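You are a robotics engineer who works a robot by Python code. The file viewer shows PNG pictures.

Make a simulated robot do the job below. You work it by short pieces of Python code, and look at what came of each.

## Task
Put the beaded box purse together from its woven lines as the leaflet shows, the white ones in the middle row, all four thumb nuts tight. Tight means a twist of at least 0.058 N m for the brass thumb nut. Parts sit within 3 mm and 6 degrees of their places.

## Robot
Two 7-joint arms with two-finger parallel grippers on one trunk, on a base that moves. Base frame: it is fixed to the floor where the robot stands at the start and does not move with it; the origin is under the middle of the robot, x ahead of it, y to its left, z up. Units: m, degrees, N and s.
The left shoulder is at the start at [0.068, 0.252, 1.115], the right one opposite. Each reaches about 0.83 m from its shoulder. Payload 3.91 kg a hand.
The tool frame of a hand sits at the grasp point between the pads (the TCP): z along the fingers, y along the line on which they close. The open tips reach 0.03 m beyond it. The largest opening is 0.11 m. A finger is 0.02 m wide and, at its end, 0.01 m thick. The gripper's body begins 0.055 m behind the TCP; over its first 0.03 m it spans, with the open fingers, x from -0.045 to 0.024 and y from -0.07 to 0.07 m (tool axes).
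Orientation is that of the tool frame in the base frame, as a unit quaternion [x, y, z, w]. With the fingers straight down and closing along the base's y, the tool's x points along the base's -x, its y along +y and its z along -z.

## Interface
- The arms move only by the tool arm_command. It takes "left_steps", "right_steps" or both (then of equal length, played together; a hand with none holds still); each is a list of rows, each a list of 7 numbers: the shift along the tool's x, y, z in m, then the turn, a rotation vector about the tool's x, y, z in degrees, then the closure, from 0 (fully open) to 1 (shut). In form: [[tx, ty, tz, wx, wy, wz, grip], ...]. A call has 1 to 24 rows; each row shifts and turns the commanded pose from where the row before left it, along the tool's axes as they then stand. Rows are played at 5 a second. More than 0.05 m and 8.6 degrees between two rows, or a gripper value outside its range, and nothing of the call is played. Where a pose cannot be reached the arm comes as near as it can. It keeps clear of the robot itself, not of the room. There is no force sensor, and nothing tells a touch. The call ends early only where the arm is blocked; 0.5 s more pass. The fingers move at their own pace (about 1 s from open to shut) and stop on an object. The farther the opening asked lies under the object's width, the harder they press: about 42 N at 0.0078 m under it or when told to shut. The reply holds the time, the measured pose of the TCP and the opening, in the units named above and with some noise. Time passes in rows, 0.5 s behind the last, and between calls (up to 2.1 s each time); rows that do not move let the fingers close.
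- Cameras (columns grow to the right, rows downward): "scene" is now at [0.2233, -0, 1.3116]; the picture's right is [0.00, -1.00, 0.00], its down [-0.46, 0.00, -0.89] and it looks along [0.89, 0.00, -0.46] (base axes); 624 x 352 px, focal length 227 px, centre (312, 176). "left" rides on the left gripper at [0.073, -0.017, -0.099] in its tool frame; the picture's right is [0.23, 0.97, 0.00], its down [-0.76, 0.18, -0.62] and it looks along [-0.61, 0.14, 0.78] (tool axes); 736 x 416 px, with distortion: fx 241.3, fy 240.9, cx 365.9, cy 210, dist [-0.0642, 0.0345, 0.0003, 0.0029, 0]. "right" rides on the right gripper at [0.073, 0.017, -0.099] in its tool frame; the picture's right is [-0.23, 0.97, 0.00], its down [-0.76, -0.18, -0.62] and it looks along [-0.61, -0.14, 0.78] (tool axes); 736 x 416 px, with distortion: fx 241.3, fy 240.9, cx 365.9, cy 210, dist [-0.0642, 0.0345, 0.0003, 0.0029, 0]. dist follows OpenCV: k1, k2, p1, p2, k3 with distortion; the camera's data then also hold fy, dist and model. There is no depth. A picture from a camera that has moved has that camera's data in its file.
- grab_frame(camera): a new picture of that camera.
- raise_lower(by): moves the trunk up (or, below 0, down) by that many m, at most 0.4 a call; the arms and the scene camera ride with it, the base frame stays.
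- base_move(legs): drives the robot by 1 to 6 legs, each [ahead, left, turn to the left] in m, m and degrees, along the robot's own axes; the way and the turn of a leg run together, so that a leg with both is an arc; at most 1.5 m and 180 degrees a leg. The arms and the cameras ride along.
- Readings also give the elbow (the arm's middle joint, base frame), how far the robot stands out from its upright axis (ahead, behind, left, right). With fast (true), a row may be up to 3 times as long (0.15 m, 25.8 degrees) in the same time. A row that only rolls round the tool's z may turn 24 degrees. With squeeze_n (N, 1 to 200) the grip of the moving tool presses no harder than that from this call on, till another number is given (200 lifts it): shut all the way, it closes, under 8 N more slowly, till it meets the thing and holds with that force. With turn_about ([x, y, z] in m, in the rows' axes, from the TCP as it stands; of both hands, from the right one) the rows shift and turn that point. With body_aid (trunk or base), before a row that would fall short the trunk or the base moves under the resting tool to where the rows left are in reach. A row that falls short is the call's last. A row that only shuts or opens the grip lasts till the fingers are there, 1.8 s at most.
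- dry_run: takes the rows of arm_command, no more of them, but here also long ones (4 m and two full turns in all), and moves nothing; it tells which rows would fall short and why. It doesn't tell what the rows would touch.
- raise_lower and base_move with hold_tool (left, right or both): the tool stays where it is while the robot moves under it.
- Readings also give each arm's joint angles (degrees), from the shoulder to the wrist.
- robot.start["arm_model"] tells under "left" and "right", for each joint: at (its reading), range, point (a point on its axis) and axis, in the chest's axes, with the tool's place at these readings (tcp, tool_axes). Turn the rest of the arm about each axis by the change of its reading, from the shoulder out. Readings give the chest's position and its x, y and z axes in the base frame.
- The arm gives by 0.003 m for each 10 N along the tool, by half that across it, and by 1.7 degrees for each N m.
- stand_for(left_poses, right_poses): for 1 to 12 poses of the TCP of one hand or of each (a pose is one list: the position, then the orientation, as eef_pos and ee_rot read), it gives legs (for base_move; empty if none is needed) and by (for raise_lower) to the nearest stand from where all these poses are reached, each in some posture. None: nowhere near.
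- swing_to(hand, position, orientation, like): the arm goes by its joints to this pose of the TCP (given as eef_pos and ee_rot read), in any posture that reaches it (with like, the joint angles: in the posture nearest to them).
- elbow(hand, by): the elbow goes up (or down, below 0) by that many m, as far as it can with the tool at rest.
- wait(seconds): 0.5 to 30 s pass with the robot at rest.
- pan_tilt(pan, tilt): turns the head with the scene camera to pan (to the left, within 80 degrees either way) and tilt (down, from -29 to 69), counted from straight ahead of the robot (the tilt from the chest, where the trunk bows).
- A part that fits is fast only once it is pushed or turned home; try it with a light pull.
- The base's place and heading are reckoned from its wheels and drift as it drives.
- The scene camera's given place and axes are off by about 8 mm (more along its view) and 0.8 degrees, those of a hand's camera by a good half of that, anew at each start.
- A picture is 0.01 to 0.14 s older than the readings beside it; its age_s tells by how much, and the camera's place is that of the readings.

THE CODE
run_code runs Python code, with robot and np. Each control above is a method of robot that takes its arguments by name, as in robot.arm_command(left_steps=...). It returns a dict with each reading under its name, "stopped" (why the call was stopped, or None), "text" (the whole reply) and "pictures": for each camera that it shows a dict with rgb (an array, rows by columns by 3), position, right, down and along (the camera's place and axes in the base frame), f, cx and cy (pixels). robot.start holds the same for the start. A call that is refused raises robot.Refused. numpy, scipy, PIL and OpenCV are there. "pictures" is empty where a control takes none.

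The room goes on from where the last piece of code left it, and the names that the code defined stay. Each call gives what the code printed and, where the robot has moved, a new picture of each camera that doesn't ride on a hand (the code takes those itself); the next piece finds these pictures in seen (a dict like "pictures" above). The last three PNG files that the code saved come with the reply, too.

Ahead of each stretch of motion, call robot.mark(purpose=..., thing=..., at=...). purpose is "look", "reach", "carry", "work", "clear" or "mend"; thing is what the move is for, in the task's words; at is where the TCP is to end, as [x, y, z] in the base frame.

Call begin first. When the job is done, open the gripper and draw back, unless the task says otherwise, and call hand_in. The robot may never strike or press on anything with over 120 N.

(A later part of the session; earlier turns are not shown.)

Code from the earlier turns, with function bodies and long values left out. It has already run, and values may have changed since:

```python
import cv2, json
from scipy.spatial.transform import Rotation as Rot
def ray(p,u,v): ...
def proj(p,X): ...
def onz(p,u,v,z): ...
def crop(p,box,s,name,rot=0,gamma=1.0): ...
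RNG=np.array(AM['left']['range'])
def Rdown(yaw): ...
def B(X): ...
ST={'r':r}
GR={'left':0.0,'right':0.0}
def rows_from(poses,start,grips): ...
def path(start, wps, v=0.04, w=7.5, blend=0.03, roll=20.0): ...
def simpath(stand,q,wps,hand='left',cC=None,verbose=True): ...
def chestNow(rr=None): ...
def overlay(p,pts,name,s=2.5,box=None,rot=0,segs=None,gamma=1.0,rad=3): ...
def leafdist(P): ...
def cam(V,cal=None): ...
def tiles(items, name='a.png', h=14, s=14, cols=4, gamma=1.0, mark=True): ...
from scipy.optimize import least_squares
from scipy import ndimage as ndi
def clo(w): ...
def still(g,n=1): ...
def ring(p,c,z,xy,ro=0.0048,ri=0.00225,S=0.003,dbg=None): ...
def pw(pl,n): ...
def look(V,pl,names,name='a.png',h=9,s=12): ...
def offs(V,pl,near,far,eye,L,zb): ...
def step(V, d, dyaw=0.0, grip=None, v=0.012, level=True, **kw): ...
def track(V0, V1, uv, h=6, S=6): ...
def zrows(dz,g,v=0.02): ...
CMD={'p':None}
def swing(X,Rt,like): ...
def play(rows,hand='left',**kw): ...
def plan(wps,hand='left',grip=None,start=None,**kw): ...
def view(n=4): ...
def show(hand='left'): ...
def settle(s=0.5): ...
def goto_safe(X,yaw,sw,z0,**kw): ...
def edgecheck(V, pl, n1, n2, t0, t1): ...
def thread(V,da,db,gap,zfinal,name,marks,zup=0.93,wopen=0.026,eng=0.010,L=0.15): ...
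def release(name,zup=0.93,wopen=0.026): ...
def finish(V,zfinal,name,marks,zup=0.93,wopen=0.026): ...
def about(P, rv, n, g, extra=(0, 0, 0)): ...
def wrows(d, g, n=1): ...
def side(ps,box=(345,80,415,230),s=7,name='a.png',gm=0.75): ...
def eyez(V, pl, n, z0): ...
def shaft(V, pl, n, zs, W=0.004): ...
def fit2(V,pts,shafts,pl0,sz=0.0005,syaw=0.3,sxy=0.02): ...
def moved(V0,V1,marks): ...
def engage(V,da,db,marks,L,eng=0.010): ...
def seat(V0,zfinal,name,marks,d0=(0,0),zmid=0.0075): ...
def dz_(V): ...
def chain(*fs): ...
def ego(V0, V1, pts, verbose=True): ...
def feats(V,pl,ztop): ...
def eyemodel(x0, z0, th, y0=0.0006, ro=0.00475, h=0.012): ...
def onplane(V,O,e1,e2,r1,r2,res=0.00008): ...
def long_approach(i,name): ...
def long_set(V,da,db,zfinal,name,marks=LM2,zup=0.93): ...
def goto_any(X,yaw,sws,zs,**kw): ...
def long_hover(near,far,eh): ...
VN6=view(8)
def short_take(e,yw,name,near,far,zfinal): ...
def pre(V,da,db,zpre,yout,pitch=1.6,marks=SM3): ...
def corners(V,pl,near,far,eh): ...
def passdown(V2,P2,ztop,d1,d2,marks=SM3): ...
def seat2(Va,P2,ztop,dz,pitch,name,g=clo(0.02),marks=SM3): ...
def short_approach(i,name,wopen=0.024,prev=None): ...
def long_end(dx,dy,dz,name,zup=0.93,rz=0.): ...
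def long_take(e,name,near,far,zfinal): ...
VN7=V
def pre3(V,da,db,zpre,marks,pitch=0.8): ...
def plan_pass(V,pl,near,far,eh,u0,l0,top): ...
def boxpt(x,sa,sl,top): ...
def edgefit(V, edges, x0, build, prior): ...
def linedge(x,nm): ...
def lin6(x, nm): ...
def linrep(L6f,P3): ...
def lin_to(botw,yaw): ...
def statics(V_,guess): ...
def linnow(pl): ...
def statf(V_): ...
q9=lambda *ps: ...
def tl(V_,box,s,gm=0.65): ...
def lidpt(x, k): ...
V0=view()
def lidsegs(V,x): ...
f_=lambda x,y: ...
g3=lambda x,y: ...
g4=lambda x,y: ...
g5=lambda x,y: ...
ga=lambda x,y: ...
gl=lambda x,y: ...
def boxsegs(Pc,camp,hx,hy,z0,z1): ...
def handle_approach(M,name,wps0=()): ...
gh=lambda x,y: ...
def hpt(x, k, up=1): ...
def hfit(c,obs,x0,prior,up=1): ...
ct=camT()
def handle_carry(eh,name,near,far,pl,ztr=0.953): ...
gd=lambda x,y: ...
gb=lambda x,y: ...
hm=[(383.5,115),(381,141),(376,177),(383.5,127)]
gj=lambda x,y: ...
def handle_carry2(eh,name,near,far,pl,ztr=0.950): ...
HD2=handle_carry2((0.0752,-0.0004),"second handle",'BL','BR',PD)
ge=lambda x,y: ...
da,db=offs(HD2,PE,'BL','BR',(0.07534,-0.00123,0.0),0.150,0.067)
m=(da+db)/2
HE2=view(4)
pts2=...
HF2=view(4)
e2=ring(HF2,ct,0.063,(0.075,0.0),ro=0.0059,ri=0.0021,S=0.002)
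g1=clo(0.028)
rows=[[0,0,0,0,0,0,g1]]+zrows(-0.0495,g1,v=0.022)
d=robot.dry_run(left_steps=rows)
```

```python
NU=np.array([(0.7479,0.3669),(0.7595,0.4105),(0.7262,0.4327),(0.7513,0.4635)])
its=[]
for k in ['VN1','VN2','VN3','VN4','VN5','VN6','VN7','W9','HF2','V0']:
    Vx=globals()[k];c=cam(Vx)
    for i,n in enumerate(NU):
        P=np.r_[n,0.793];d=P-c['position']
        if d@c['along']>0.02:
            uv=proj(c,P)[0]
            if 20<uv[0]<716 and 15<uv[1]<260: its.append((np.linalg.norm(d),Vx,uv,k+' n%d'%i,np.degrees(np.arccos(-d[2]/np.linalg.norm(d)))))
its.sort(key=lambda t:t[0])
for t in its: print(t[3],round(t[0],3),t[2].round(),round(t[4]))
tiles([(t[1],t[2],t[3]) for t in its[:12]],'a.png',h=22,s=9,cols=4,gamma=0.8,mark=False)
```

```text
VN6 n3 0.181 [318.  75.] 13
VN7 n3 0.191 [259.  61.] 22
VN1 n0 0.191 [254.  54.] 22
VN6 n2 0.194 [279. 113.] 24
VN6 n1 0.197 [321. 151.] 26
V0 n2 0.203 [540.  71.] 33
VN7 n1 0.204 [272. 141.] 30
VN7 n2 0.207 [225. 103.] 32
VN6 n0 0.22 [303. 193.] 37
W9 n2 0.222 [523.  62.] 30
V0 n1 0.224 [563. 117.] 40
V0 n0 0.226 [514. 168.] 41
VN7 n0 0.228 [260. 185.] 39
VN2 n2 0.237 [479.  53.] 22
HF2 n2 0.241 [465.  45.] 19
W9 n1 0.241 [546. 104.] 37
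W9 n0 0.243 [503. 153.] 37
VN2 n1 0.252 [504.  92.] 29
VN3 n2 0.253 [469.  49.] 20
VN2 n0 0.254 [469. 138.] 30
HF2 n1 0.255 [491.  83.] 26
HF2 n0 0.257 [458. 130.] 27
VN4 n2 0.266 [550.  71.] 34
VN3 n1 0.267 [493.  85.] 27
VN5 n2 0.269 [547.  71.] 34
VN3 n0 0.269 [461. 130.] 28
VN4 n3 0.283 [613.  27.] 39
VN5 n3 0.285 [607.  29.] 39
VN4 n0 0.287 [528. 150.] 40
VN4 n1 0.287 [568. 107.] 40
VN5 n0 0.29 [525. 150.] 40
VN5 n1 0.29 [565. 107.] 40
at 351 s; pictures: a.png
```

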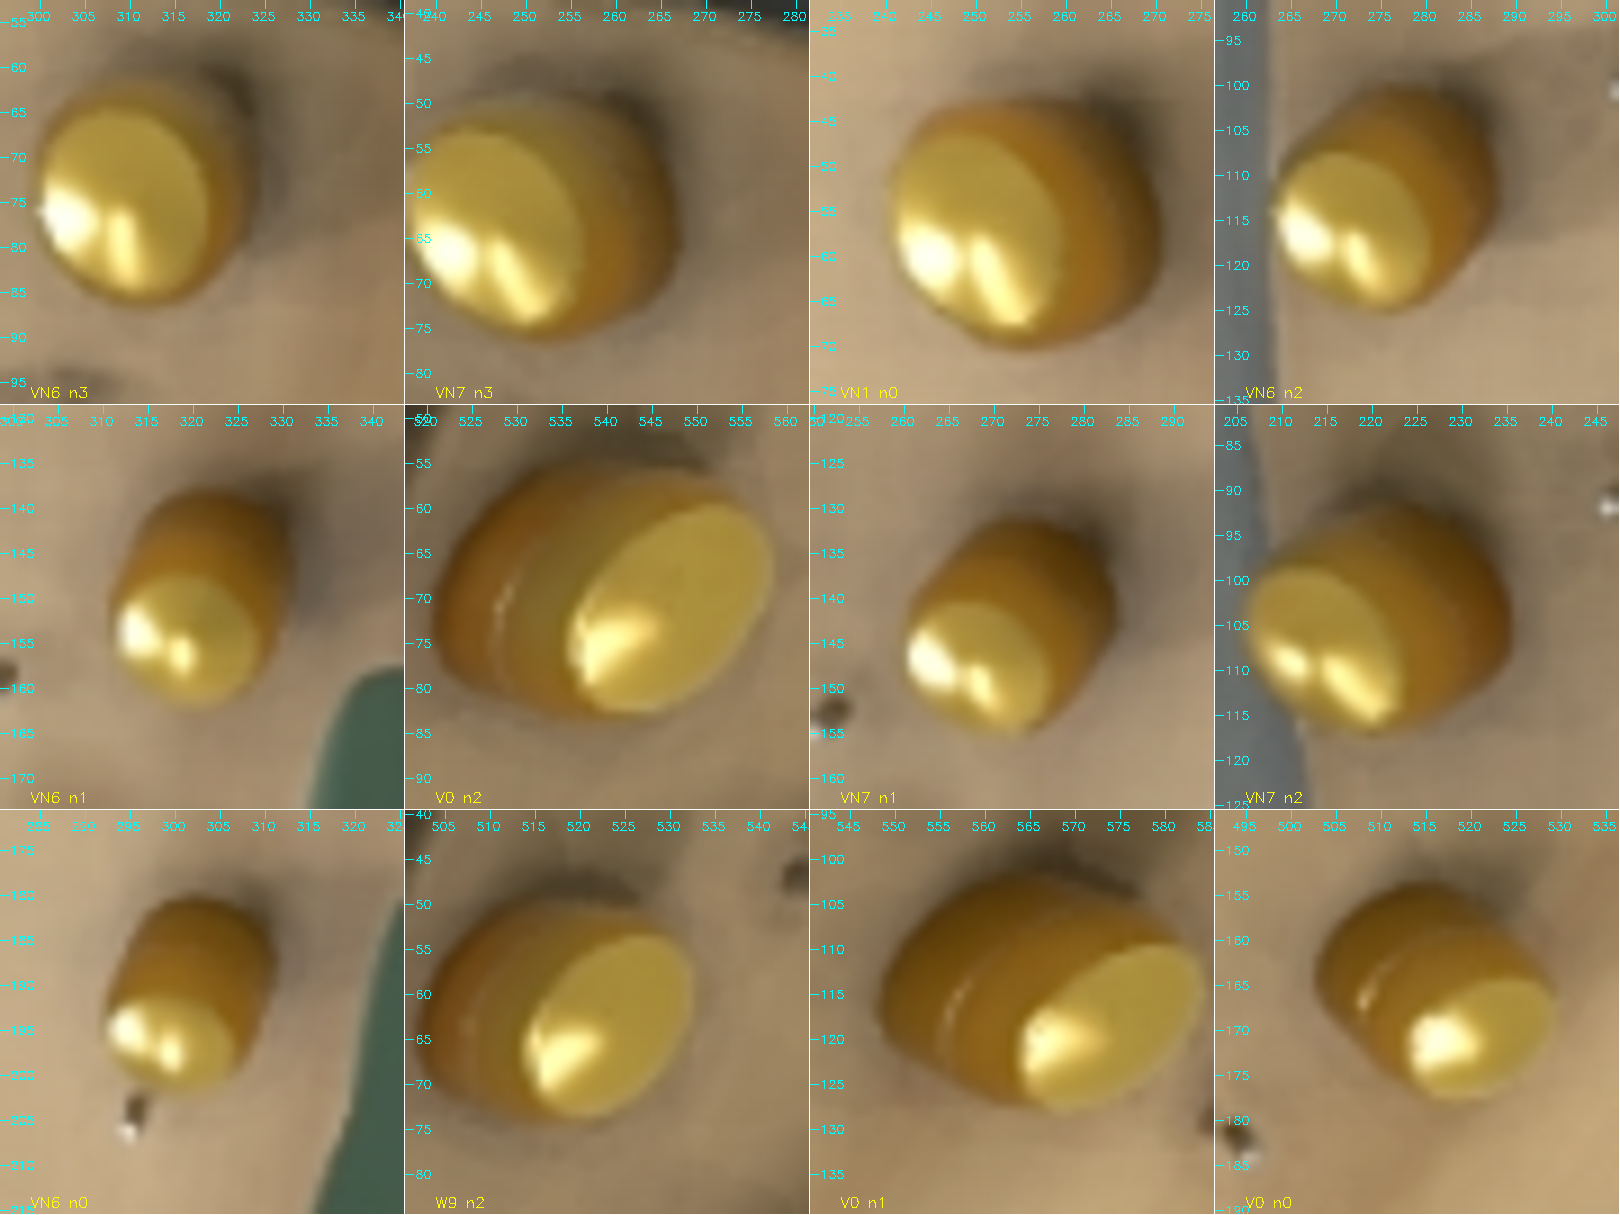

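```python
def circ(c,uvs,z,r0=None):
    P=np.array([onz(c,*uv,z)[:2] for uv in uvs]);m=P.mean(0)
    f=lambda x:np.r_[np.linalg.norm(P-x[:2],axis=1)-x[2],[] if r0 is None else [(x[2]-r0)*3]]*1e3
    s=least_squares(f,np.r_[m,0.007],x_scale=1e-3);return s.x
data={'V0 n2':(V0,[(535.7,75.5),(552,59.7),(558.2,66.5),(542,82.8),(541.5,65),(553,77)],[(521,74),(523,65),(530,57.5),(524.5,79.5)]),
'V0 n1':(V0,[(564.2,121.5),(579,109.5),(584.2,114.5),(569,127.8),(569,113.5),(579,123.5)],[(548.3,116),(551,109),(557,103.6),(565,101.8)]),
'VN7 n3':(VN7,[(244,53.2),(256.3,65),(237.3,60),(250.5,74.5),(253,57.5)],[(256,48),(263.5,52.5),(267.3,61),(266,69)]),
'VN6 n1':(VN6,[(318.5,147.3),(326.8,155),(311.6,154),(320,162),(324.5,149.5)],[(316,140),(322,137.8),(328,140.3),(331,146)]),
'VN6 n0':(VN6,[(298,191),(306.8,197),(292.7,195),(301,202),(304,192.5)],[(297,182),(302,180.2),(308,182),(311.3,187)])}
for k,(Vx,top,bot) in data.items():
    c=cam(Vx);b=circ(c,bot,0.785,0.007)
    best=min((np.linalg.norm(circ(c,top,z)[:2]-b[:2]),z) for z in np.arange(0.792,0.812,0.0002))
    print(k,'bottom',(b*1e3).round(1),'free r',(circ(c,bot,0.785)[2]*1e3).round(1),'top z %.4f miss %.1f'%(best[1],best[0]*1e3),(circ(c,top,best[1])*1e3).round(1))
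```

```text
V0 n2 bottom [725.7 433.2   7. ] free r 7.2 top z 0.8006 miss 0.0 [725.7 433.2   6. ]
V0 n1 bottom [761.3 411.9   7. ] free r 6.9 top z 0.8008 miss 0.2 [761.2 411.7   6. ]
VN7 n3 bottom [747.  462.5   7. ] free r 7.2 top z 0.8020 miss 0.3 [747.1 462.2   5.7]
VN6 n1 bottom [759.2 410.7   7. ] free r 7.0 top z 0.8012 miss 0.0 [759.2 410.7   5.9]
VN6 n0 bottom [746.8 368.    7. ] free r 7.3 top z 0.8006 miss 0.1 [746.9 368.1   5.9]
at 351 s; pictures: none, as the robot has not moved
```

```python
NU=np.array([(0.7469,0.368),(0.760,0.411),(0.7257,0.433),(0.7475,0.4625)])
PF=np.array([0.6280,0.3572,0.7832,-2.75])
def handboxes(w):
    h=w/2
    bx=[]
    for s_ in (-1,1):
        bx+=[([0,s_*(h+0.005),0.016],[0.009,0.005,0.014]),([0,s_*(h+0.00725),-0.019],[0.010,0.00725,0.021]),([0,s_*(h+0.009),-0.0475],[0.013,0.009,0.0075])]
    bx+=[([-0.0105,0,-0.07],[0.0345,0.07,0.015]),([-0.008,0,-0.105],[0.042,0.072,0.02]),([0.081,-0.019,-0.108],[0.021,0.017,0.019]),([0,0,-0.19],[0.05,0.05,0.065])]
    return bx
def obst(pl,nuts=(),on=()):
    P=[]
    th=np.linspace(0,np.pi,60)
    for sx in (-1,1):
        P+=[(*pw(pl,[sx*0.032,0.042*np.cos(t),0.0763+0.0036+0.0674*np.sin(t)]),0.003) for t in th]
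        P+=[(*pw(pl,[sx*0.032,y,h]),0.004) for y in np.linspace(-0.075,0.075,30) for h in (0.072,0.05,0.03,0.01)]
    for n in ['pBL','pBR','pFL','pFR']:
        P+=[(*(pw(pl,n)-[0,0,0.0015]),0.0015)]
        if n in on: P+=[(*(pw(pl,n)+[0,0,0.004]),0.0085)]
    P+=[(*pw(pl,[0,0,0.0865]),0.0095)]
    P+=[(n[0],n[1],z,0.008) for n in nuts for z in (0.79,0.796)]
    return np.array(P)
def hclear(X,Rt,w,O):
    Q=(O[:,:3]-X)@Rt;best=(9,'')
    for i,(c_,h_) in enumerate(handboxes(w)):
        d=np.linalg.norm(np.maximum(np.abs(Q-c_)-h_,0),axis=1)-O[:,3];best=min(best,(d.min(),'o%d'%i))
        C=np.array([np.array(c_)+np.array(h_)*[a,b,e] for a in (-1,1) for b in (-1,1) for e in (-1,1)])@Rt.T+X
        best=min(best,(leafdist(C).min(),'leaf%d'%i),((0.572-C[:,1]).min(),'wall%d'%i))
    return best
for i,n in enumerate(NU):
    O=obst(PF,[m_ for j,m_ in enumerate(NU) if j!=i])
    print('nut',i,[(y,)+tuple((round(v*1e3) if k==0 else v) for k,v in enumerate(hclear(np.r_[n,0.819],Rdown(y),0.026,O))) for y in range(150,421,15)])
for n in ['pBL','pBR','pFL','pFR']:
    O=obst(PF,on=[m_ for m_ in ['pBL','pBR','pFL','pFR'] if m_!=n]);P=pw(PF,n)
    O=O[(np.linalg.norm(O[:,:2]-P[:2],axis=1)>0.003)&(O[:,2]>0.86)]
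    print(n,P.round(4),[(y,)+tuple((round(v*1e3) if k==0 else v) for k,v in enumerate(hclear(np.r_[P[:2],0.8935],Rdown(y),0.022,O))) for y in range(90,481,30)])
```

```text
nut 0 [(150, 6, 'o7'), (165, 14, 'o0'), (180, 12, 'o0'), (195, 13, 'o0'), (210, 10, 'o7'), (225, -3, 'o7'), (240, -3, 'o7'), (255, 2, 'o7'), (270, 10, 'o7'), (285, 4, 'o7'), (300, 4, 'o7'), (315, 7, 'o8'), (330, -3, 'o8'), (345, -3, 'o8'), (360, -3, 'o8'), (375, -3, 'o8'), (390, 5, 'o8'), (405, 9, 'o7'), (420, 4, 'o7')]
nut 1 [(150, 13, 'o3'), (165, 14, 'o3'), (180, 12, 'o3'), (195, 12, 'o0'), (210, 8, 'o0'), (225, 9, 'o0'), (240, 10, 'o0'), (255, 8, 'o0'), (270, 9, 'o0'), (285, 14, 'o0'), (300, 16, 'o0'), (315, 13, 'o0'), (330, 13, 'o0'), (345, 8, 'o8'), (360, -3, 'o8'), (375, -2, 'o8'), (390, 8, 'o3'), (405, 9, 'o3'), (420, 10, 'o3')]
nut 2 [(150, -3, 'o6'), (165, -3, 'o7'), (180, 6, 'o0'), (195, 12, 'o0'), (210, 8, 'o3'), (225, 7, 'o6'), (240, 7, 'o6'), (255, 3, 'o6'), (270, -3, 'o6'), (285, -2, 'o6'), (300, 0, 'o6'), (315, -2, 'o6'), (330, -3, 'o7'), (345, 4, 'o3'), (360, 6, 'o8'), (375, -3, 'o8'), (390, -3, 'o8'), (405, -3, 'o8'), (420, 10, 'o0')]
nut 3 [(150, 5, 'o3'), (165, 4, 'o3'), (180, 6, 'o3'), (195, 12, 'o3'), (210, 17, 'o3'), (225, 12, 'wall8'), (240, 3, 'wall8'), (255, 2, 'wall8'), (270, 7, 'wall8'), (285, 7, 'o0'), (300, 4, 'o0'), (315, 5, 'o0'), (330, 5, 'o0'), (345, 4, 'o0'), (360, 6, 'o0'), (375, 10, 'o8'), (390, 7, 'o8'), (405, 12, 'o8'), (420, 21, 'o3')]
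pBL [0.6636 0.4306 0.8667] [(90, 23, 'o3'), (120, 16, 'o3'), (150, 7, 'o4'), (180, 8, 'o4'), (210, 8, 'o3'), (240, 17, 'o3'), (270, 22, 'o6'), (300, 16, 'o0'), (330, 7, 'o1'), (360, 8, 'o1'), (390, 8, 'o0'), (420, 17, 'o0'), (450, 23, 'o3'), (480, 16, 'o3')]
pBR [0.6564 0.2808 0.8667] [(90, 3, 'leaf8'), (120, 16, 'o0'), (150, 7, 'o1'), (180, 8, 'o1'), (210, 8, 'o0'), (240, 17, 'o0'), (270, 23, 'o3'), (300, 16, 'o3'), (330, 7, 'o4'), (360, 8, 'o4'), (390, 8, 'o3'), (420, 17, 'o3'), (450, 3, 'leaf8'), (480, 16, 'o0')]
pFL [0.5996 0.4336 0.8667] [(90, 23, 'o3'), (120, 16, 'o3'), (150, 7, 'o4'), (180, 8, 'o4'), (210, 8, 'o3'), (240, 17, 'o3'), (270, 23, 'o0'), (300, 16, 'o0'), (330, 7, 'o1'), (360, 8, 'o1'), (390, 8, 'o0'), (420, 17, 'o0'), (450, 23, 'o3'), (480, 16, 'o3')]
pFR [0.5924 0.2838 0.8667] [(90, 22, 'o6'), (120, 16, 'o0'), (150, 7, 'o1'), (180, 8, 'o1'), (210, 8, 'o0'), (240, 17, 'o0'), (270, 23, 'o3'), (300, 16, 'o3'), (330, 7, 'o4'), (360, 8, 'o4'), (390, 8, 'o3'), (420, 17, 'o3'), (450, 22, 'o6'), (480, 16, 'o0')]
at 351 s; pictures: none, as the robot has not moved
```

```python
q0=np.array(ST['r']['left_joint angles']);cC=chestNow()
n=NU[2]
w,l_,q=simpath(None,q0,[('a',[0.70,0.39,0.965],240),('b',[n[0],n[1],0.875],195),('down',[n[0],n[1],0.819],195),('up',[n[0],n[1],0.90],200)],cC=cC)
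for nm in ['pBL','pBR','pFL','pFR']:
    P=pw(PF,nm);print(nm)
    simpath(None,q,[('c',[P[0],P[1],0.92],270),('d',[P[0],P[1],0.92],340),('e',[P[0],P[1],0.92],400),('f',[P[0],P[1],0.895],400),('g',[P[0],P[1],0.895],460),('h',[P[0],P[1],0.895],330),('i',[P[0],P[1],0.895],240),('j',[P[0],P[1],0.895],160),('k',[P[0],P[1],0.895],120)],cC=cC)
print(RNG)
```

```text
a cl 0.135 lim 3 sw 114 [17, 140, -109, 103, 34, 47, -19] [0.64 0.16 1.35]
   b cl 0.092 lim 8 sw 103 [33, 126, -112, 90, 21, 39, -53] [0.63 0.24 1.29]
   down cl 0.092 lim 22 sw 103 [37, 119, -114, 87, 23, 34, -54] [0.65 0.25 1.25]
   up cl 0.092 lim 18 sw 104 [31, 129, -111, 90, 22, 42, -49] [0.63 0.23 1.3 ]
pBL
   c cl 0.092 lim 17 sw 120 [19, 130, -117, 100, 44, 46, -2] [0.65 0.19 1.31]
   d cl 0.094 lim 17 sw 134 [3, 125, -115, 100, 59, 55, 59] [0.69 0.17 1.27]
   e cl 0.094 lim 22 sw 143 [-7, 123, -112, 100, 66, 61, 115] [0.71 0.16 1.25]
   f cl 0.094 lim 25 sw 142 [-7, 121, -109, 100, 67, 58, 114] [0.71 0.17 1.24]
   g cl 0.094 lim 26 sw 147 [-15, 120, -106, 100, 71, 62, 172] [0.72 0.16 1.22]
   h cl 0.094 lim 24 sw 133 [4, 123, -113, 100, 60, 52, 48] [0.69 0.18 1.26]
   i cl 0.094 lim 19 sw 116 [23, 128, -117, 100, 42, 42, -31] [0.65 0.21 1.3 ]
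   j cl 0.094 lim 12 sw 98 [41, 135, -118, 100, 14, 35, -90] [0.59 0.25 1.32]
   k cl 0.094 lim 9 sw 89 [50, 138, -118, 100, -3, 34, -117] [0.56 0.27 1.32]
pBR
   c cl 0.076 lim 0 sw 113 [10, 147, -98, 128, 50, 31, -1] [0.64 0.11 1.36]
   d cl 0.069 lim 0 sw 129 [-7, 145, -97, 128, 66, 44, 55] [0.69 0.06 1.32]
   e cl 0.061 lim 2 sw 140 [-18, 144, -96, 128, 73, 53, 111] [0.71 0.04 1.29]
   f cl 0.045 lim 4 sw 138 [-17, 141, -92, 128, 77, 49, 108] [0.72 0.05 1.28]
   g cl 0.037 lim 6 sw 143 [-24, 141, -91, 128, 80, 54, 167] [0.73 0.04 1.26]
   h cl 0.037 lim 6 sw 129 [-7, 141, -94, 128, 71, 41, 42] [0.7  0.07 1.31]
   i cl 0.052 lim 4 sw 111 [12, 143, -97, 128, 52, 26, -34] [0.64 0.13 1.35]
   j cl 0.065 lim 2 sw 96 [28, 145, -99, 128, 19, 18, -84] [0.59 0.18 1.37]
   k cl 0.065 lim 1 sw 90 [34, 146, -100, 128, 0, 17, -107] [0.57 0.19 1.37]
pFL
   c cl 0.091 lim 15 sw 119 [26, 132, -127, 107, 45, 43, -12] [0.63 0.21 1.32]
   d cl 0.091 lim 15 sw 134 [11, 125, -125, 107, 60, 53, 47] [0.67 0.19 1.28]
   e cl 0.091 lim 22 sw 143 [1, 122, -122, 107, 67, 59, 104] [0.69 0.18 1.26]
   f cl 0.091 lim 26 sw 141 [2, 119, -120, 107, 69, 56, 103] [0.7  0.19 1.25]
   g cl 0.091 lim 27 sw 146 [-5, 118, -117, 107, 73, 60, 161] [0.71 0.18 1.23]
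   h cl 0.091 lim 24 sw 133 [12, 123, -123, 107, 63, 50, 36] [0.67 0.2  1.27]
   i cl 0.091 lim 16 sw 116 [30, 131, -127, 107, 44, 39, -42] [0.62 0.23 1.31]
   j cl 0.091 lim 8 sw 97 [46, 139, -127, 107, 15, 31, -98] [0.56 0.26 1.33]
   k cl 0.091 lim 4 sw 89 [53, 143, -126, 107, -3, 30, -124] [0.52 0.27 1.34]
pFR
   c cl 0.099 lim -1 sw 109 [19, 148, -109, 136, 50, 25, -13] [0.6  0.14 1.38]
   d cl 0.102 lim -1 sw 125 [2, 144, -107, 136, 68, 39, 41] [0.66 0.09 1.34]
   e cl 0.090 lim 3 sw 135 [-8, 141, -105, 136, 75, 48, 97] [0.69 0.07 1.31]
   f cl 0.075 lim 7 sw 133 [-7, 138, -102, 136, 80, 44, 93] [0.7  0.09 1.3 ]
   g cl 0.067 lim 8 sw 138 [-13, 137, -100, 136, 82, 48, 152] [0.71 0.08 1.29]
   h cl 0.068 lim 7 sw 126 [2, 140, -104, 136, 76, 37, 26] [0.68 0.11 1.33]
   i cl 0.088 lim 3 sw 109 [20, 144, -108, 136, 60, 22, -52] [0.62 0.15 1.36]
   j cl 0.102 lim -1 sw 96 [34, 148, -110, 136, 26, 13, -101] [0.56 0.19 1.38]
   k cl 0.102 lim -2 sw 91 [38, 149, -110, 136, 6, 12, -122] [0.55 0.2  1.38]
[[ -66.  170.]
 [ -23.  147.]
 [-147.  147.]
 [   2.  144.]
 [-164.  164.]
 [-115.  115.]
 [-172.  172.]]
at 351 s; pictures: none, as the robot has not moved
```

```python
def pathclear(ps,ws,O,sub=4,start=None):
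    prev=start or CMD['p'];out=[]
    for (X,Rr),w in zip(ps,ws):
        rv=Rot.from_matrix(prev[1].T@Rr).as_rotvec()
        out.append(min(hclear(prev[0]+(X-prev[0])*t,prev[1]@Rot.from_rotvec(rv*t).as_matrix(),w,O) for t in np.arange(1,sub+1)/sub));prev=(X,Rr)
    return [(round(a*1e3),b) for a,b in out]
def yawof(Rr): return np.degrees(np.arctan2(-Rr[1,0],-Rr[0,0]))%360
NY=195.;n=NU[2];O=obst(PF,[m_ for j,m_ in enumerate(NU) if j!=2])
c0=CMD['p'][0]
ps=path(CMD['p'],[([0.70,0.372,0.966],Rdown(256)),([0.728,0.425,0.905],Rdown(202)),([n[0],n[1],0.858],Rdown(NY))],v=0.028,w=8.2,blend=0.015)
print(pathclear(ps,[0.026]*len(ps),O))
rows=rows_from(ps,CMD['p'],[clo(0.026) if False else GR['left']]*len(ps))+still(GR['left'],2)
d=robot.dry_run(left_steps=rows);print(d['text'][:200])
```

```text
[(5, 'o0'), (4, 'o0'), (13, 'o0'), (18, 'o0'), (23, 'o0'), (30, 'o0'), (38, 'o0'), (43, 'o0'), (42, 'o6'), (30, 'o6'), (26, 'o6')]
every row is in reach
at 351 s; pictures: scene
```

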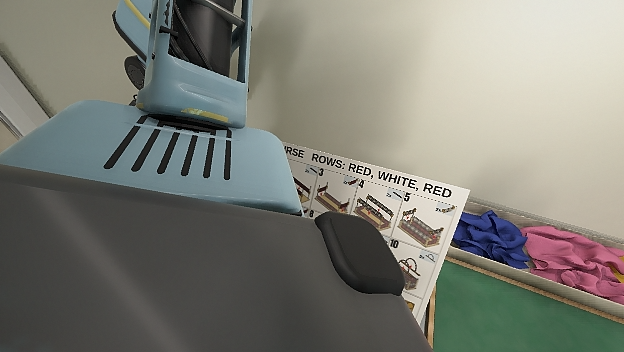

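```python
ps=path(CMD['p'],[([0.690,0.382,0.972],Rdown(256)),([0.728,0.425,0.905],Rdown(202)),([n[0],n[1],0.858],Rdown(NY))],v=0.028,w=8.2,blend=0.012)
print(pathclear(ps,[0.028]*len(ps),O))
rows=rows_from(ps,CMD['p'],[GR['left']]*len(ps))+still(GR['left'],2)
d=robot.dry_run(left_steps=rows);print(d['text'][:200])
if 'every row is in reach' in d['text']:
    robot.mark(purpose="reach",thing="first thumb nut",at=list(B([n[0],n[1],0.819])))
    play(rows);show();NA=view(8)
    def nutsegs(c,x,up=1):
        t=np.linspace(0,2*np.pi,37);cir=lambda r,h:proj(c,np.stack([x[0]+r*np.cos(t),x[1]+r*np.sin(t),x[2]+up*h+0*t],1))
        return [cir(0.007,0),cir(0.0059,0.016)]
    overlay(NA,[],'a.png',box=(240,0,600,270),s=4,segs=sum([nutsegs(cam(NA),np.r_[m_,0.785]) for m_ in NU],[]))
```

```text
[(8, 'o0'), (8, 'o0'), (14, 'o0'), (17, 'o0'), (22, 'o0'), (29, 'o0'), (38, 'o0'), (41, 'o0'), (42, 'o6'), (30, 'o6'), (26, 'o6')]
every row is in reach
t 353.3 cmd [0.7257 0.433  0.858 ] 195.00 | read-cmd mm [-0.7 -2.4  1. ] deg [-0.15  0.07 -0.29] w 0.0282 q [34, 124, -112, 90, 21, 37, -53] clear 0.095 0.077
at 353 s; pictures: scene, a.png
```

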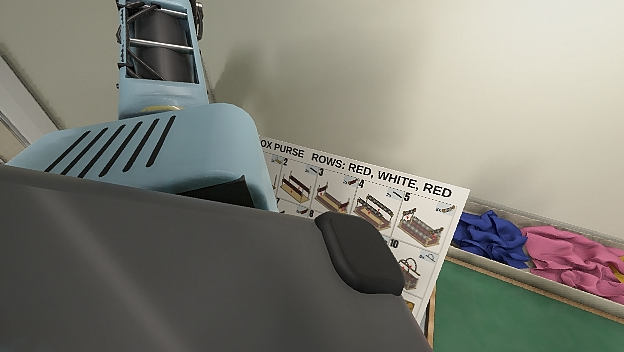

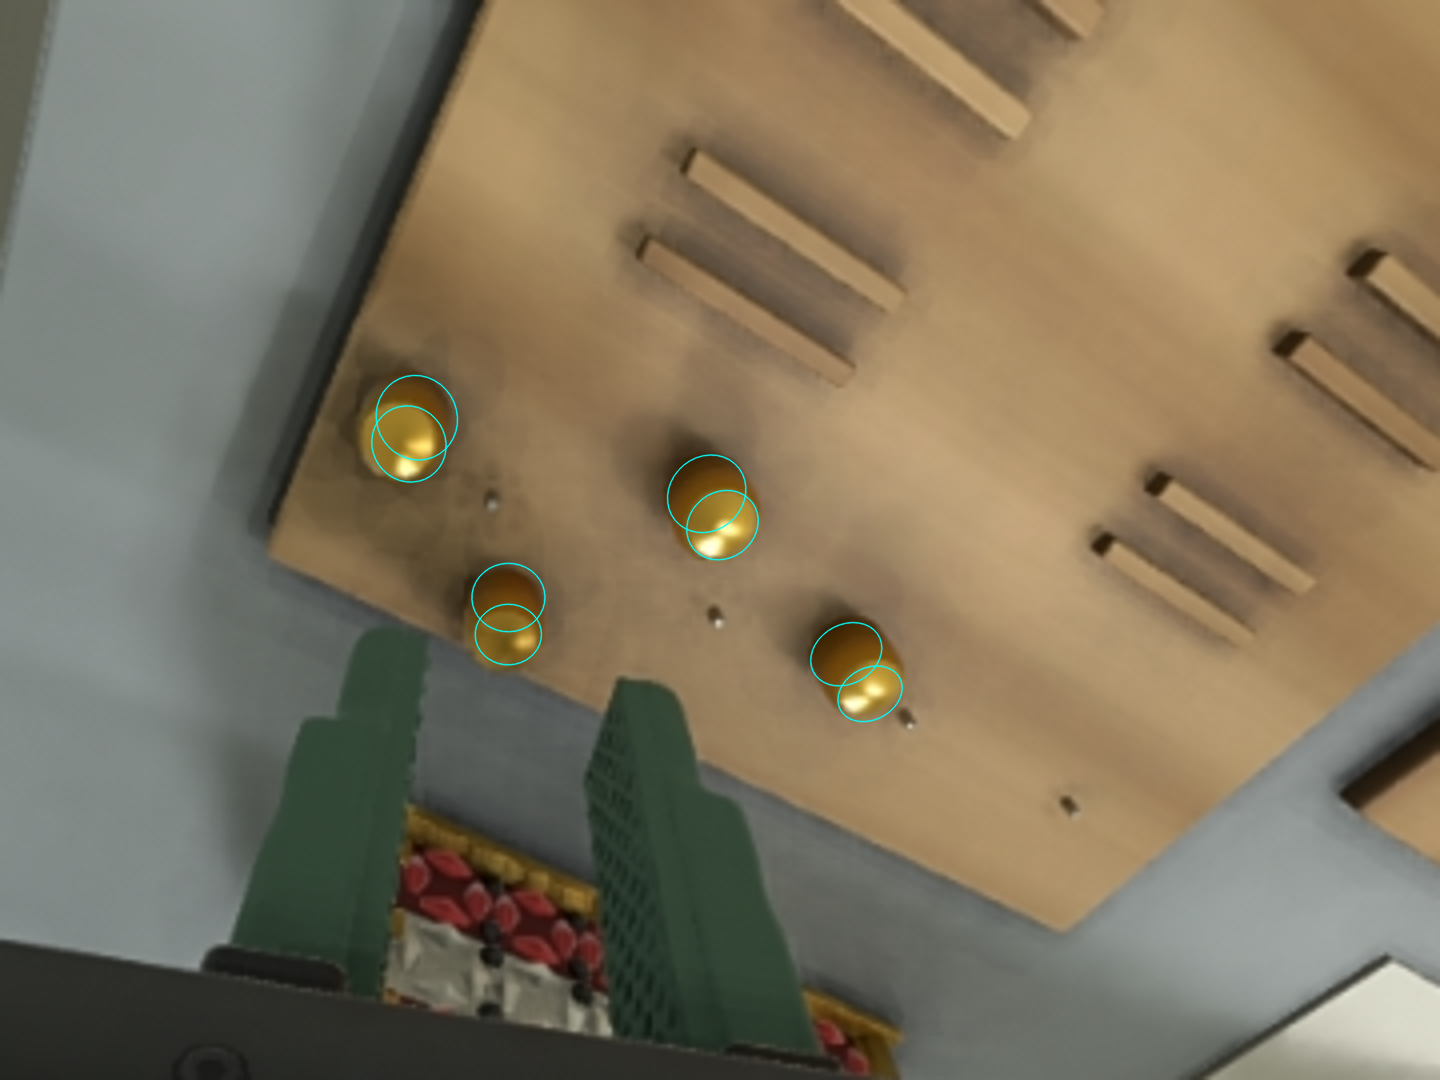

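```python
from scipy.spatial import ConvexHull
from scipy.optimize import minimize
def nuthull(c,x,up=1,N=48):
    t=np.linspace(0,2*np.pi,N,endpoint=False)
    P=np.vstack([np.stack([x[0]+r*np.cos(t),x[1]+r*np.sin(t),x[2]+up*h+0*t],1) for r,h in ((0.007,0),(0.007,0.0125),(0.0059,0.016))])
    uv=proj(c,P);return uv[ConvexHull(uv).vertices]
def nutfit(V,c,x0,up=1,S=0.003,free_z=False,mask=None):
    f=V['rgb'].astype(np.float32);g=cv2.GaussianBlur(np.clip(1-f[...,2]/(f[...,0]+8),0,1),(0,0),0.5)
    def sc(x):
        h=nuthull(c,x,up);h=np.vstack([h,h[:1]]);s=np.r_[0,np.cumsum(np.linalg.norm(np.diff(h,axis=0),axis=1))];u=np.linspace(0,s[-1],80,endpoint=False)
        P=np.stack([np.interp(u,s,h[:,i]) for i in (0,1)],1);T=np.roll(P,-1,0)-np.roll(P,1,0);Nn=np.stack([T[:,1],-T[:,0]],1);Nn/=np.linalg.norm(Nn,axis=1)[:,None]
        Nn*=np.sign(np.sum((P-P.mean(0))*Nn,1))[:,None]
        d=ndi.map_coordinates(g,(P-0.9*Nn).T[::-1],order=1)-ndi.map_coordinates(g,(P+0.9*Nn).T[::-1],order=1)
        return np.mean(np.sign(d)*np.sqrt(np.abs(d)+1e-4))
    gs=np.arange(-S,S+1e-9,0.0005);b=max((sc(x0+[a,b_,0]),a,b_) for a in gs for b_ in gs)
    s=minimize(lambda y:-sc(x0+np.r_[y*1e-3,0]),np.array(b[1:])*1e3,method='Nelder-Mead',options=dict(xatol=0.01,initial_simplex=np.array(b[1:])*1e3+np.array([[0,0],[.3,0],[0,.3]])))
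    return x0+np.r_[s.x*1e-3,0],-s.fun
c=cam(NA);NF=[]
for m_ in NU:
    x,s_=nutfit(NA,c,np.r_[m_,0.7845]);NF.append(x);print((x*1e3).round(1),round(s_,3))
gn=lambda x,y:(240+x/4-0.5,y/4-0.5)
PEG=np.array([onz(c,*gn(*xy),0.7885) for xy in [(492,505),(717,621),(909,724),(1073,810)]]);print(PEG.round(4))
for xy,xy2 in [((492,495),(492,505)),((1064,799),(1073,810))]:
    b=onz(c,*gn(*xy),0.7845);o,r=ray(c,*gn(*xy2));t=((b-o)[:2]@r[:2])/(r[:2]@r[:2]);print('peg top z',(o+r*t)[2])
overlay(NA,[],'a.png',box=(315,80,485,195),s=9,segs=[np.vstack([nuthull(c,x),nuthull(c,x)[:1]]) for x in NF]+[nutsegs(c,x)[1] for x in NF])
```

```text
[747.4 368.5 784.5] 0.447
[759.3 410.9 784.5] 0.402
[724.1 432.5 784.5] 0.461
[746.8 463.3 784.5] 0.323
[[0.7413 0.4446 0.7885]
 [0.7417 0.3965 0.7885]
 [0.7417 0.3483 0.7885]
 [0.7423 0.3007 0.7885]]
peg top z 0.7899253737919993
peg top z 0.7887612861365196
at 353 s; pictures: a.png
```

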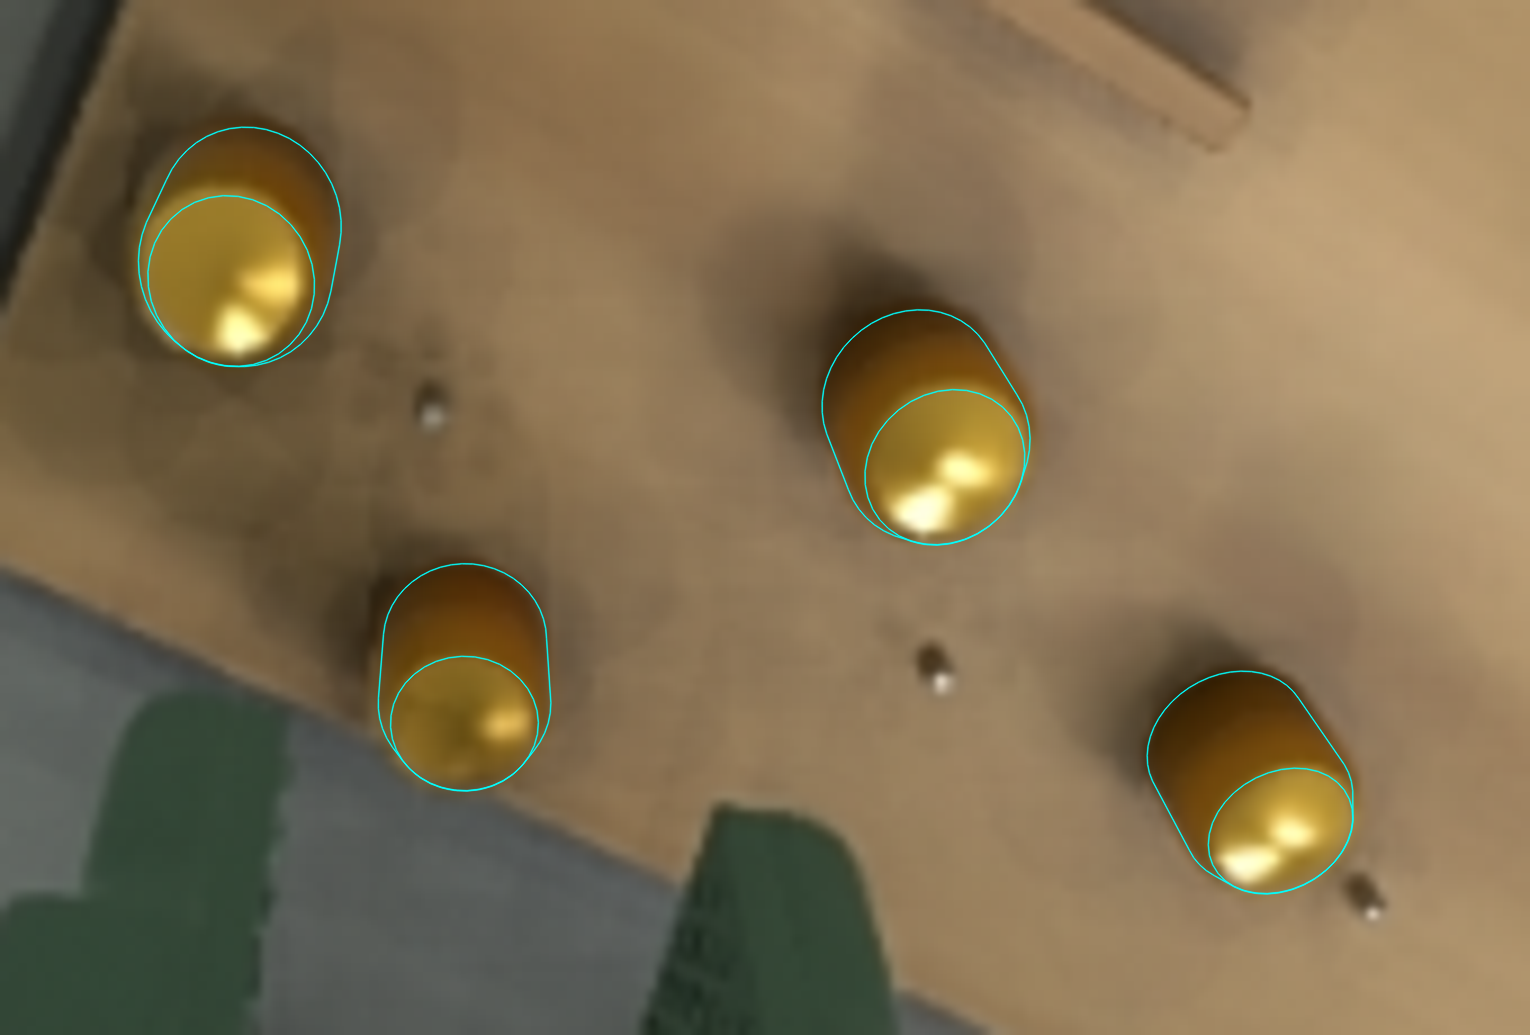

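```python
Xg=np.array([0.7245,0.4328,0.818])
play(plan([(Xg,Rdown(NY))],v=0.016)+still(GR['left']));show();NB=view(8)
x,s_=nutfit(NB,ct,np.array([0,0,0.0337]),up=-1);print(x*1e3,s_)
pg=[(*proj(cam(NA),P)[0],P[2]) for P in PEG]+[(*gn(*xy),0.789) for xy in [(692,150),(646,240),(903,295),(853,372),(1160,477),(1103,537),(1312,585),(1028,122)]]+[(*gn(272,545),0.7845)]
ego(NA,NB,pg)
overlay(NB,[],'a.png',box=(310,130,430,230),s=10,segs=[np.vstack([nuthull(ct,x,-1),nuthull(ct,x,-1)[:1]]),nutsegs(ct,x,-1)[1]],gamma=0.8)
```

```text
t 354.5 cmd [0.7245 0.4328 0.818 ] 195.00 | read-cmd mm [-0.9 -1.5  0.4] deg [-0.15  0.07 -0.29] w 0.0282 q [37, 119, -113, 88, 22, 34, -54] clear 0.096 0.077
[-0.6551 -0.4012 33.7   ] 0.3830292522907257
hand - cmd change: mm [ 0.16 -0.46  0.28] deg [-0.29  0.47  0.15] n 12 rms px 5.41
at 355 s; pictures: scene, a.png
```

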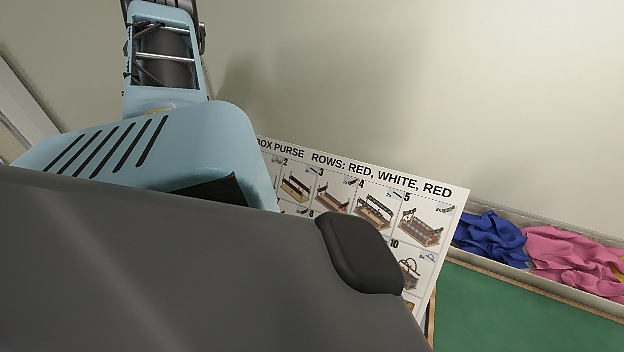

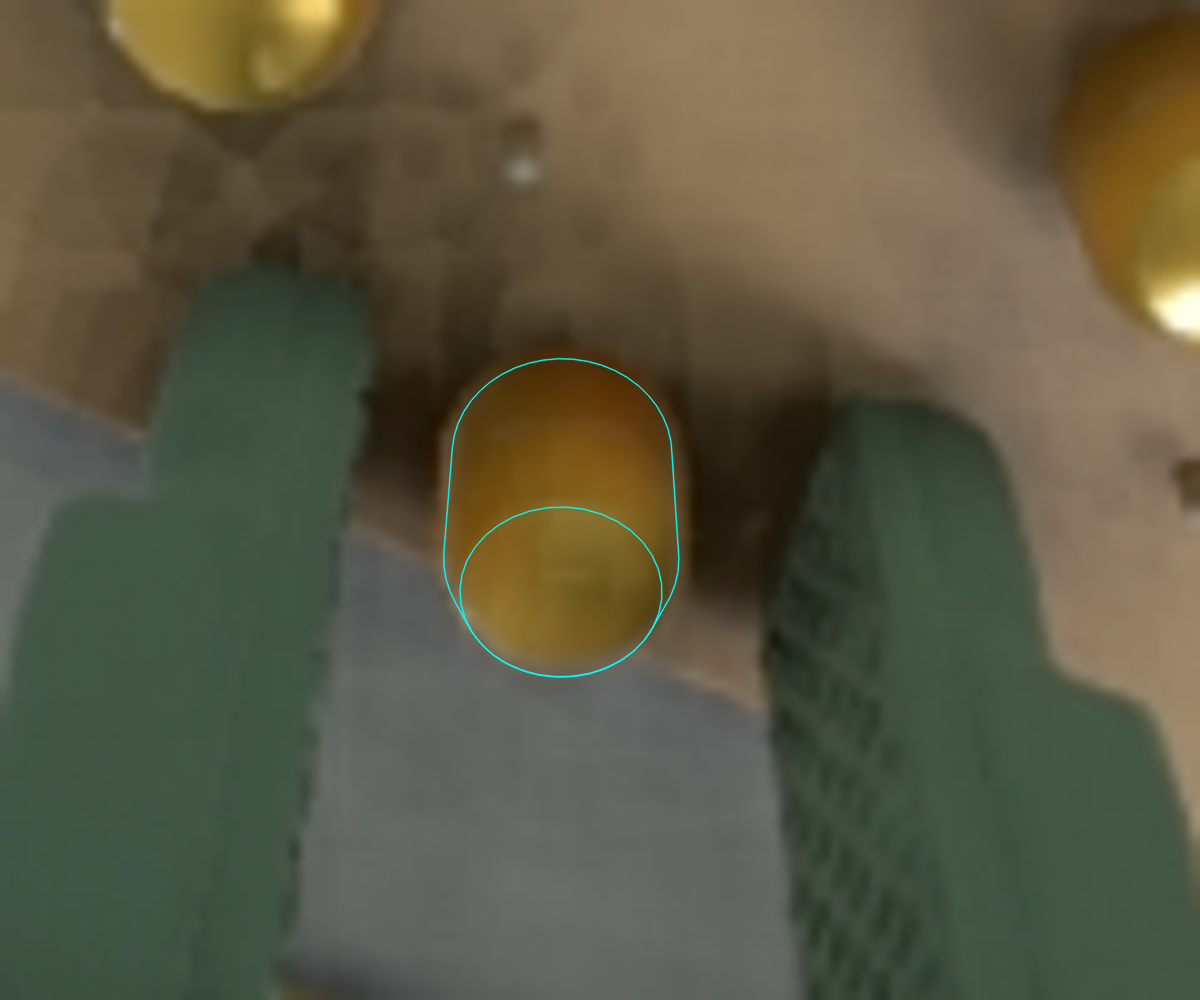

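```python
gq=lambda x,y:(310+x/10-0.5,130+y/10-0.5)
sil=np.array([gq(*p_) for p_ in [(562,345),(500,362),(455,405),(438,450),(438,520),(447,580),(470,632),(510,660),(560,670),(615,660),(660,625),(682,570),(690,500),(686,440),(665,395),(620,358)]])
NS=[0.0077,0.0073,0.010,0.0059]
def nuthull(c,x,up=1,N=48,ns=None):
    ns=ns or NS;t=np.linspace(0,2*np.pi,N,endpoint=False)
    P=np.vstack([np.stack([x[0]+r*np.cos(t),x[1]+r*np.sin(t),x[2]+up*h+0*t],1) for r,h in ((ns[0],0),(ns[1],ns[2]),(ns[3],0.016))])
    uv=proj(c,P);return uv[ConvexHull(uv).vertices]
def sd_hull(h,P):
    E=ConvexHull(h).equations;return (P@E[:,:2].T+E[:,2]).max(1)
s=least_squares(lambda y:np.r_[sd_hull(nuthull(ct,[y[0],y[1],0.0337],-1,96,list(y[2:])),sil)/0.3,(y[5]-0.0059)/0.0003,(y[4]-0.01)/0.003],np.r_[0,0,NS],x_scale=1e-3);print(s.x*1e3,s.fun.round(1))
NS=list(s.x[2:])
play([[0,0,0,0,0,0,1.0]],squeeze_n=14);show();NC=view(8)
side([NB,NC],box=(320,130,420,230),s=8,name='a.png',gm=0.8)
```

```text
[-0.3745 -0.369   7.7192  7.6692 10.0592  5.981 ] [-0.2 -0.5 -0.3  1.3 -0.5  0.3  1.2 -0.6 -1.5 -0.7  1.4 -0.3  0.6  0.6 -0.5 -0.4  0.3  0. ]
t 356.2 cmd [0.7245 0.4328 0.818 ] 195.00 | read-cmd mm [-0.9 -1.6  0.2] deg [-0.04  0.11 -0.29] w 0.0136 q [37, 119, -113, 88, 22, 34, -54] clear 0.096 0.078
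at 356 s; pictures: scene, a.png
```

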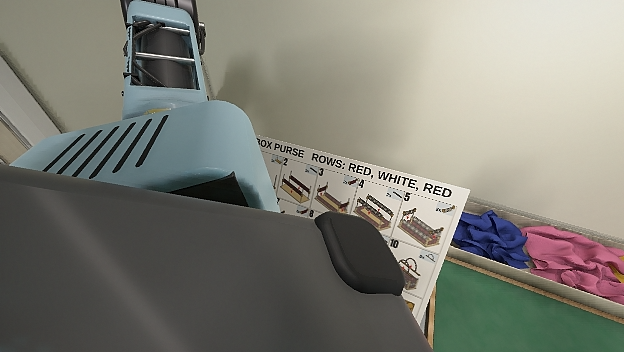

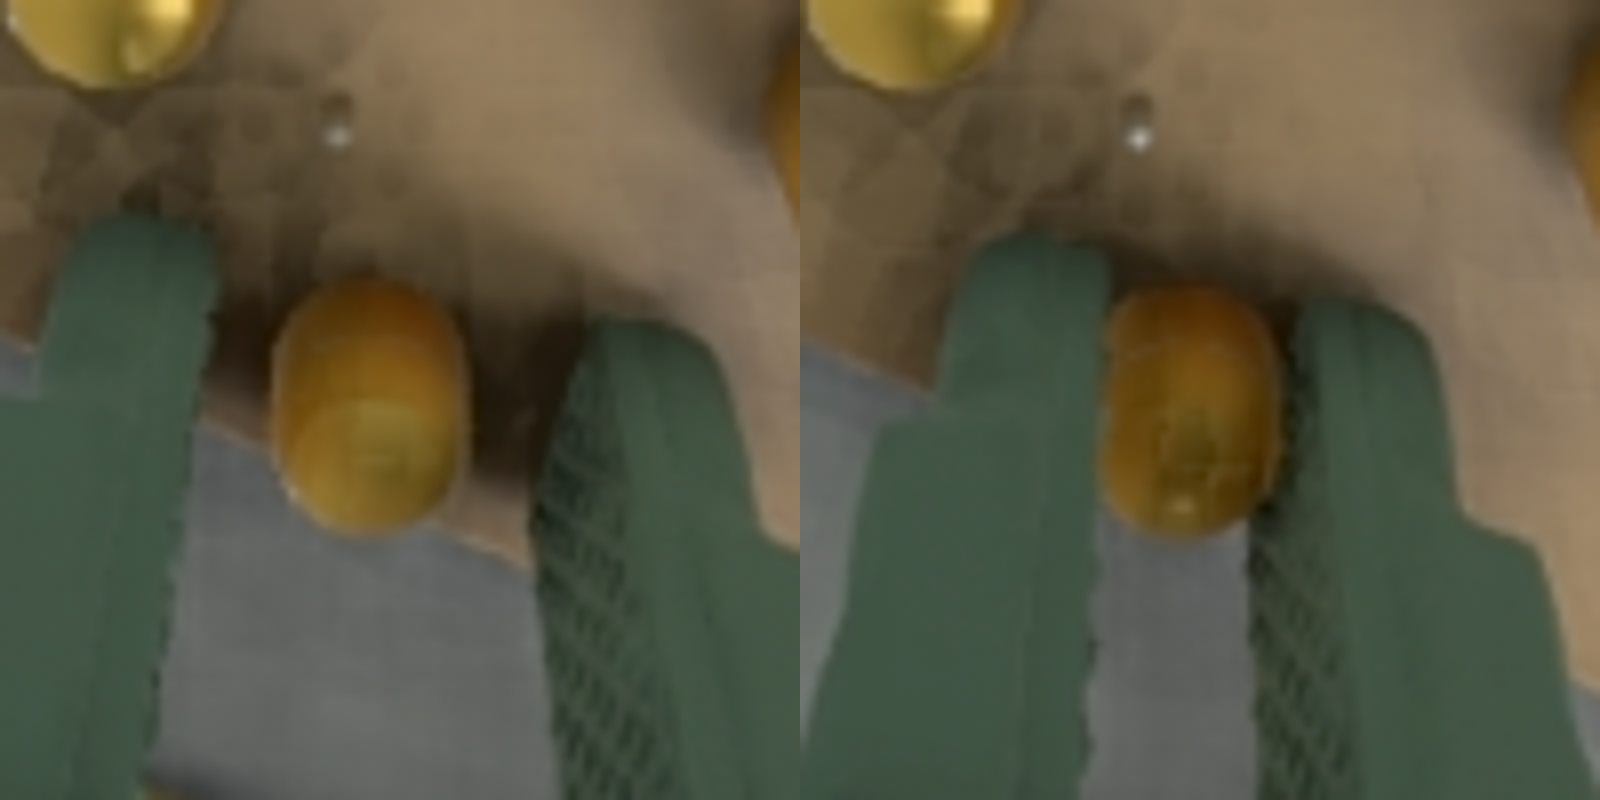

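```python
def nut_carry(post,pl,others,on,yaw1=400.,zt=0.920,via=(),name="thumb nut",xy=(-0.0005,0.0),dry=False):
    c=CMD['p'][0].copy();P=pw(pl,post);Xt=np.r_[P[:2],zt]-Rdown(yaw1)@np.r_[xy,0]
    y0=yawof(CMD['p'][1]);key=[c+[0,0,0.078]]+[np.array(v) for v in via]+[Xt+[0,0,0.008],Xt]
    if not via: key.insert(1,key[0]*0.75+key[-2]*0.25+[0,0,0.018])
    key=np.array(key);s=np.r_[0,np.cumsum(np.linalg.norm(np.diff(key,axis=0),axis=1))];N=12
    wps=[(c+[0,0,0.05],Rdown(y0))]+[(np.array([np.interp(t*s[-1],s,key[:,i]) for i in range(3)]),Rdown(y0+6+(yaw1-y0-6)*t)) for t in np.linspace(0,1,N)]
    ps=path(CMD['p'],wps,v=0.026,w=8.5,blend=0.008)
    O=obst(pl,others,on);cl=pathclear(ps,[0.014]*len(ps),O);print(len(ps),'rows, least clearance',min(cl))
    if min(cl)[0]<6: print(cl);raise RuntimeError('clear')
    rows=rows_from(ps,CMD['p'],[1.0]*len(ps))+still(1.0,2)
    if dry: return ps
    robot.mark(purpose="carry",thing=name+", onto its post",at=list(B([P[0],P[1],0.900])))
    k=len(rows)%24 if len(rows)>24 else 0
    k=max(k,len(rows)//2) if k else 0
    for part in ([rows[:k],rows[k:]] if k else [rows]):
        d=robot.dry_run(left_steps=part)
        if 'every row is in reach' not in d['text']: print(d['text']);raise RuntimeError('reach')
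        play(part);show()
    return view(8)
ps=nut_carry('pBL',PF,[NU[0],NU[1],NU[3]],[],dry=True)
for X,Rr in ps: print(X.round(4),round(yawof(Rr)))
```

```text
28 rows, least clearance (14, 'o0')
[0.7245 0.4328 0.832 ] 195
[0.7245 0.4328 0.8573] 195
[0.7245 0.4328 0.8827] 198
[0.7235 0.4328 0.8977] 206
[0.7217 0.4327 0.9007] 214
[0.7199 0.4326 0.9037] 222
[0.7182 0.4325 0.9068] 230
[0.7164 0.4325 0.9098] 239
[0.7146 0.4324 0.9128] 247
[0.7128 0.4323 0.9159] 255
[0.7109 0.4322 0.9187] 264
[0.7089 0.4322 0.9215] 272
[0.7057 0.432  0.9224] 280
[0.7022 0.4319 0.9229] 288
[0.6987 0.4317 0.9234] 297
[0.6953 0.4316 0.9238] 305
[0.6918 0.4314 0.9243] 313
[0.6883 0.4313 0.9247] 322
[0.6848 0.4312 0.9252] 330
[0.6813 0.431  0.9256] 338
[0.6778 0.4309 0.9261] 347
[0.6743 0.4307 0.9265] 355
[0.6708 0.4306 0.927 ] 3
[0.6674 0.4304 0.9273] 11
[0.6641 0.4303 0.9276] 20
[0.6632 0.4303 0.9251] 28
[0.6632 0.4303 0.9216] 36
[0.6632 0.4303 0.92  ] 40
at 356 s; pictures: none, as the robot has not moved
```

```python
ND=nut_carry('pBL',PF,[NU[0],NU[1],NU[3]],[],name="first thumb nut")
c=cam(ND)
overlay(ND,[proj(c,pw(PF,n_))[0] for n_ in ['pBL','pFL','pBR','pFR','cFL','cBL']],'a.png',box=(60,0,560,290),s=3)
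```

```text
28 rows, least clearance (14, 'o0')
t 359.7 cmd [0.6987 0.4317 0.9234] 296.74 | read-cmd mm [-0.4 -2.1  0.2] deg [-0.04 -0.11  0.1 ] w 0.0136 q [9, 128, -112, 96, 49, 52, 26] clear 0.096 0.054
t 362.7 cmd [0.6632 0.4303 0.92  ] 40.00 | read-cmd mm [-1.3 -2.   0.6] deg [ 0.06 -0.1  -0.26] w 0.0136 q [-8, 123, -111, 101, 66, 61, 114] clear 0.098 0.079
at 363 s; pictures: scene, a.png
```

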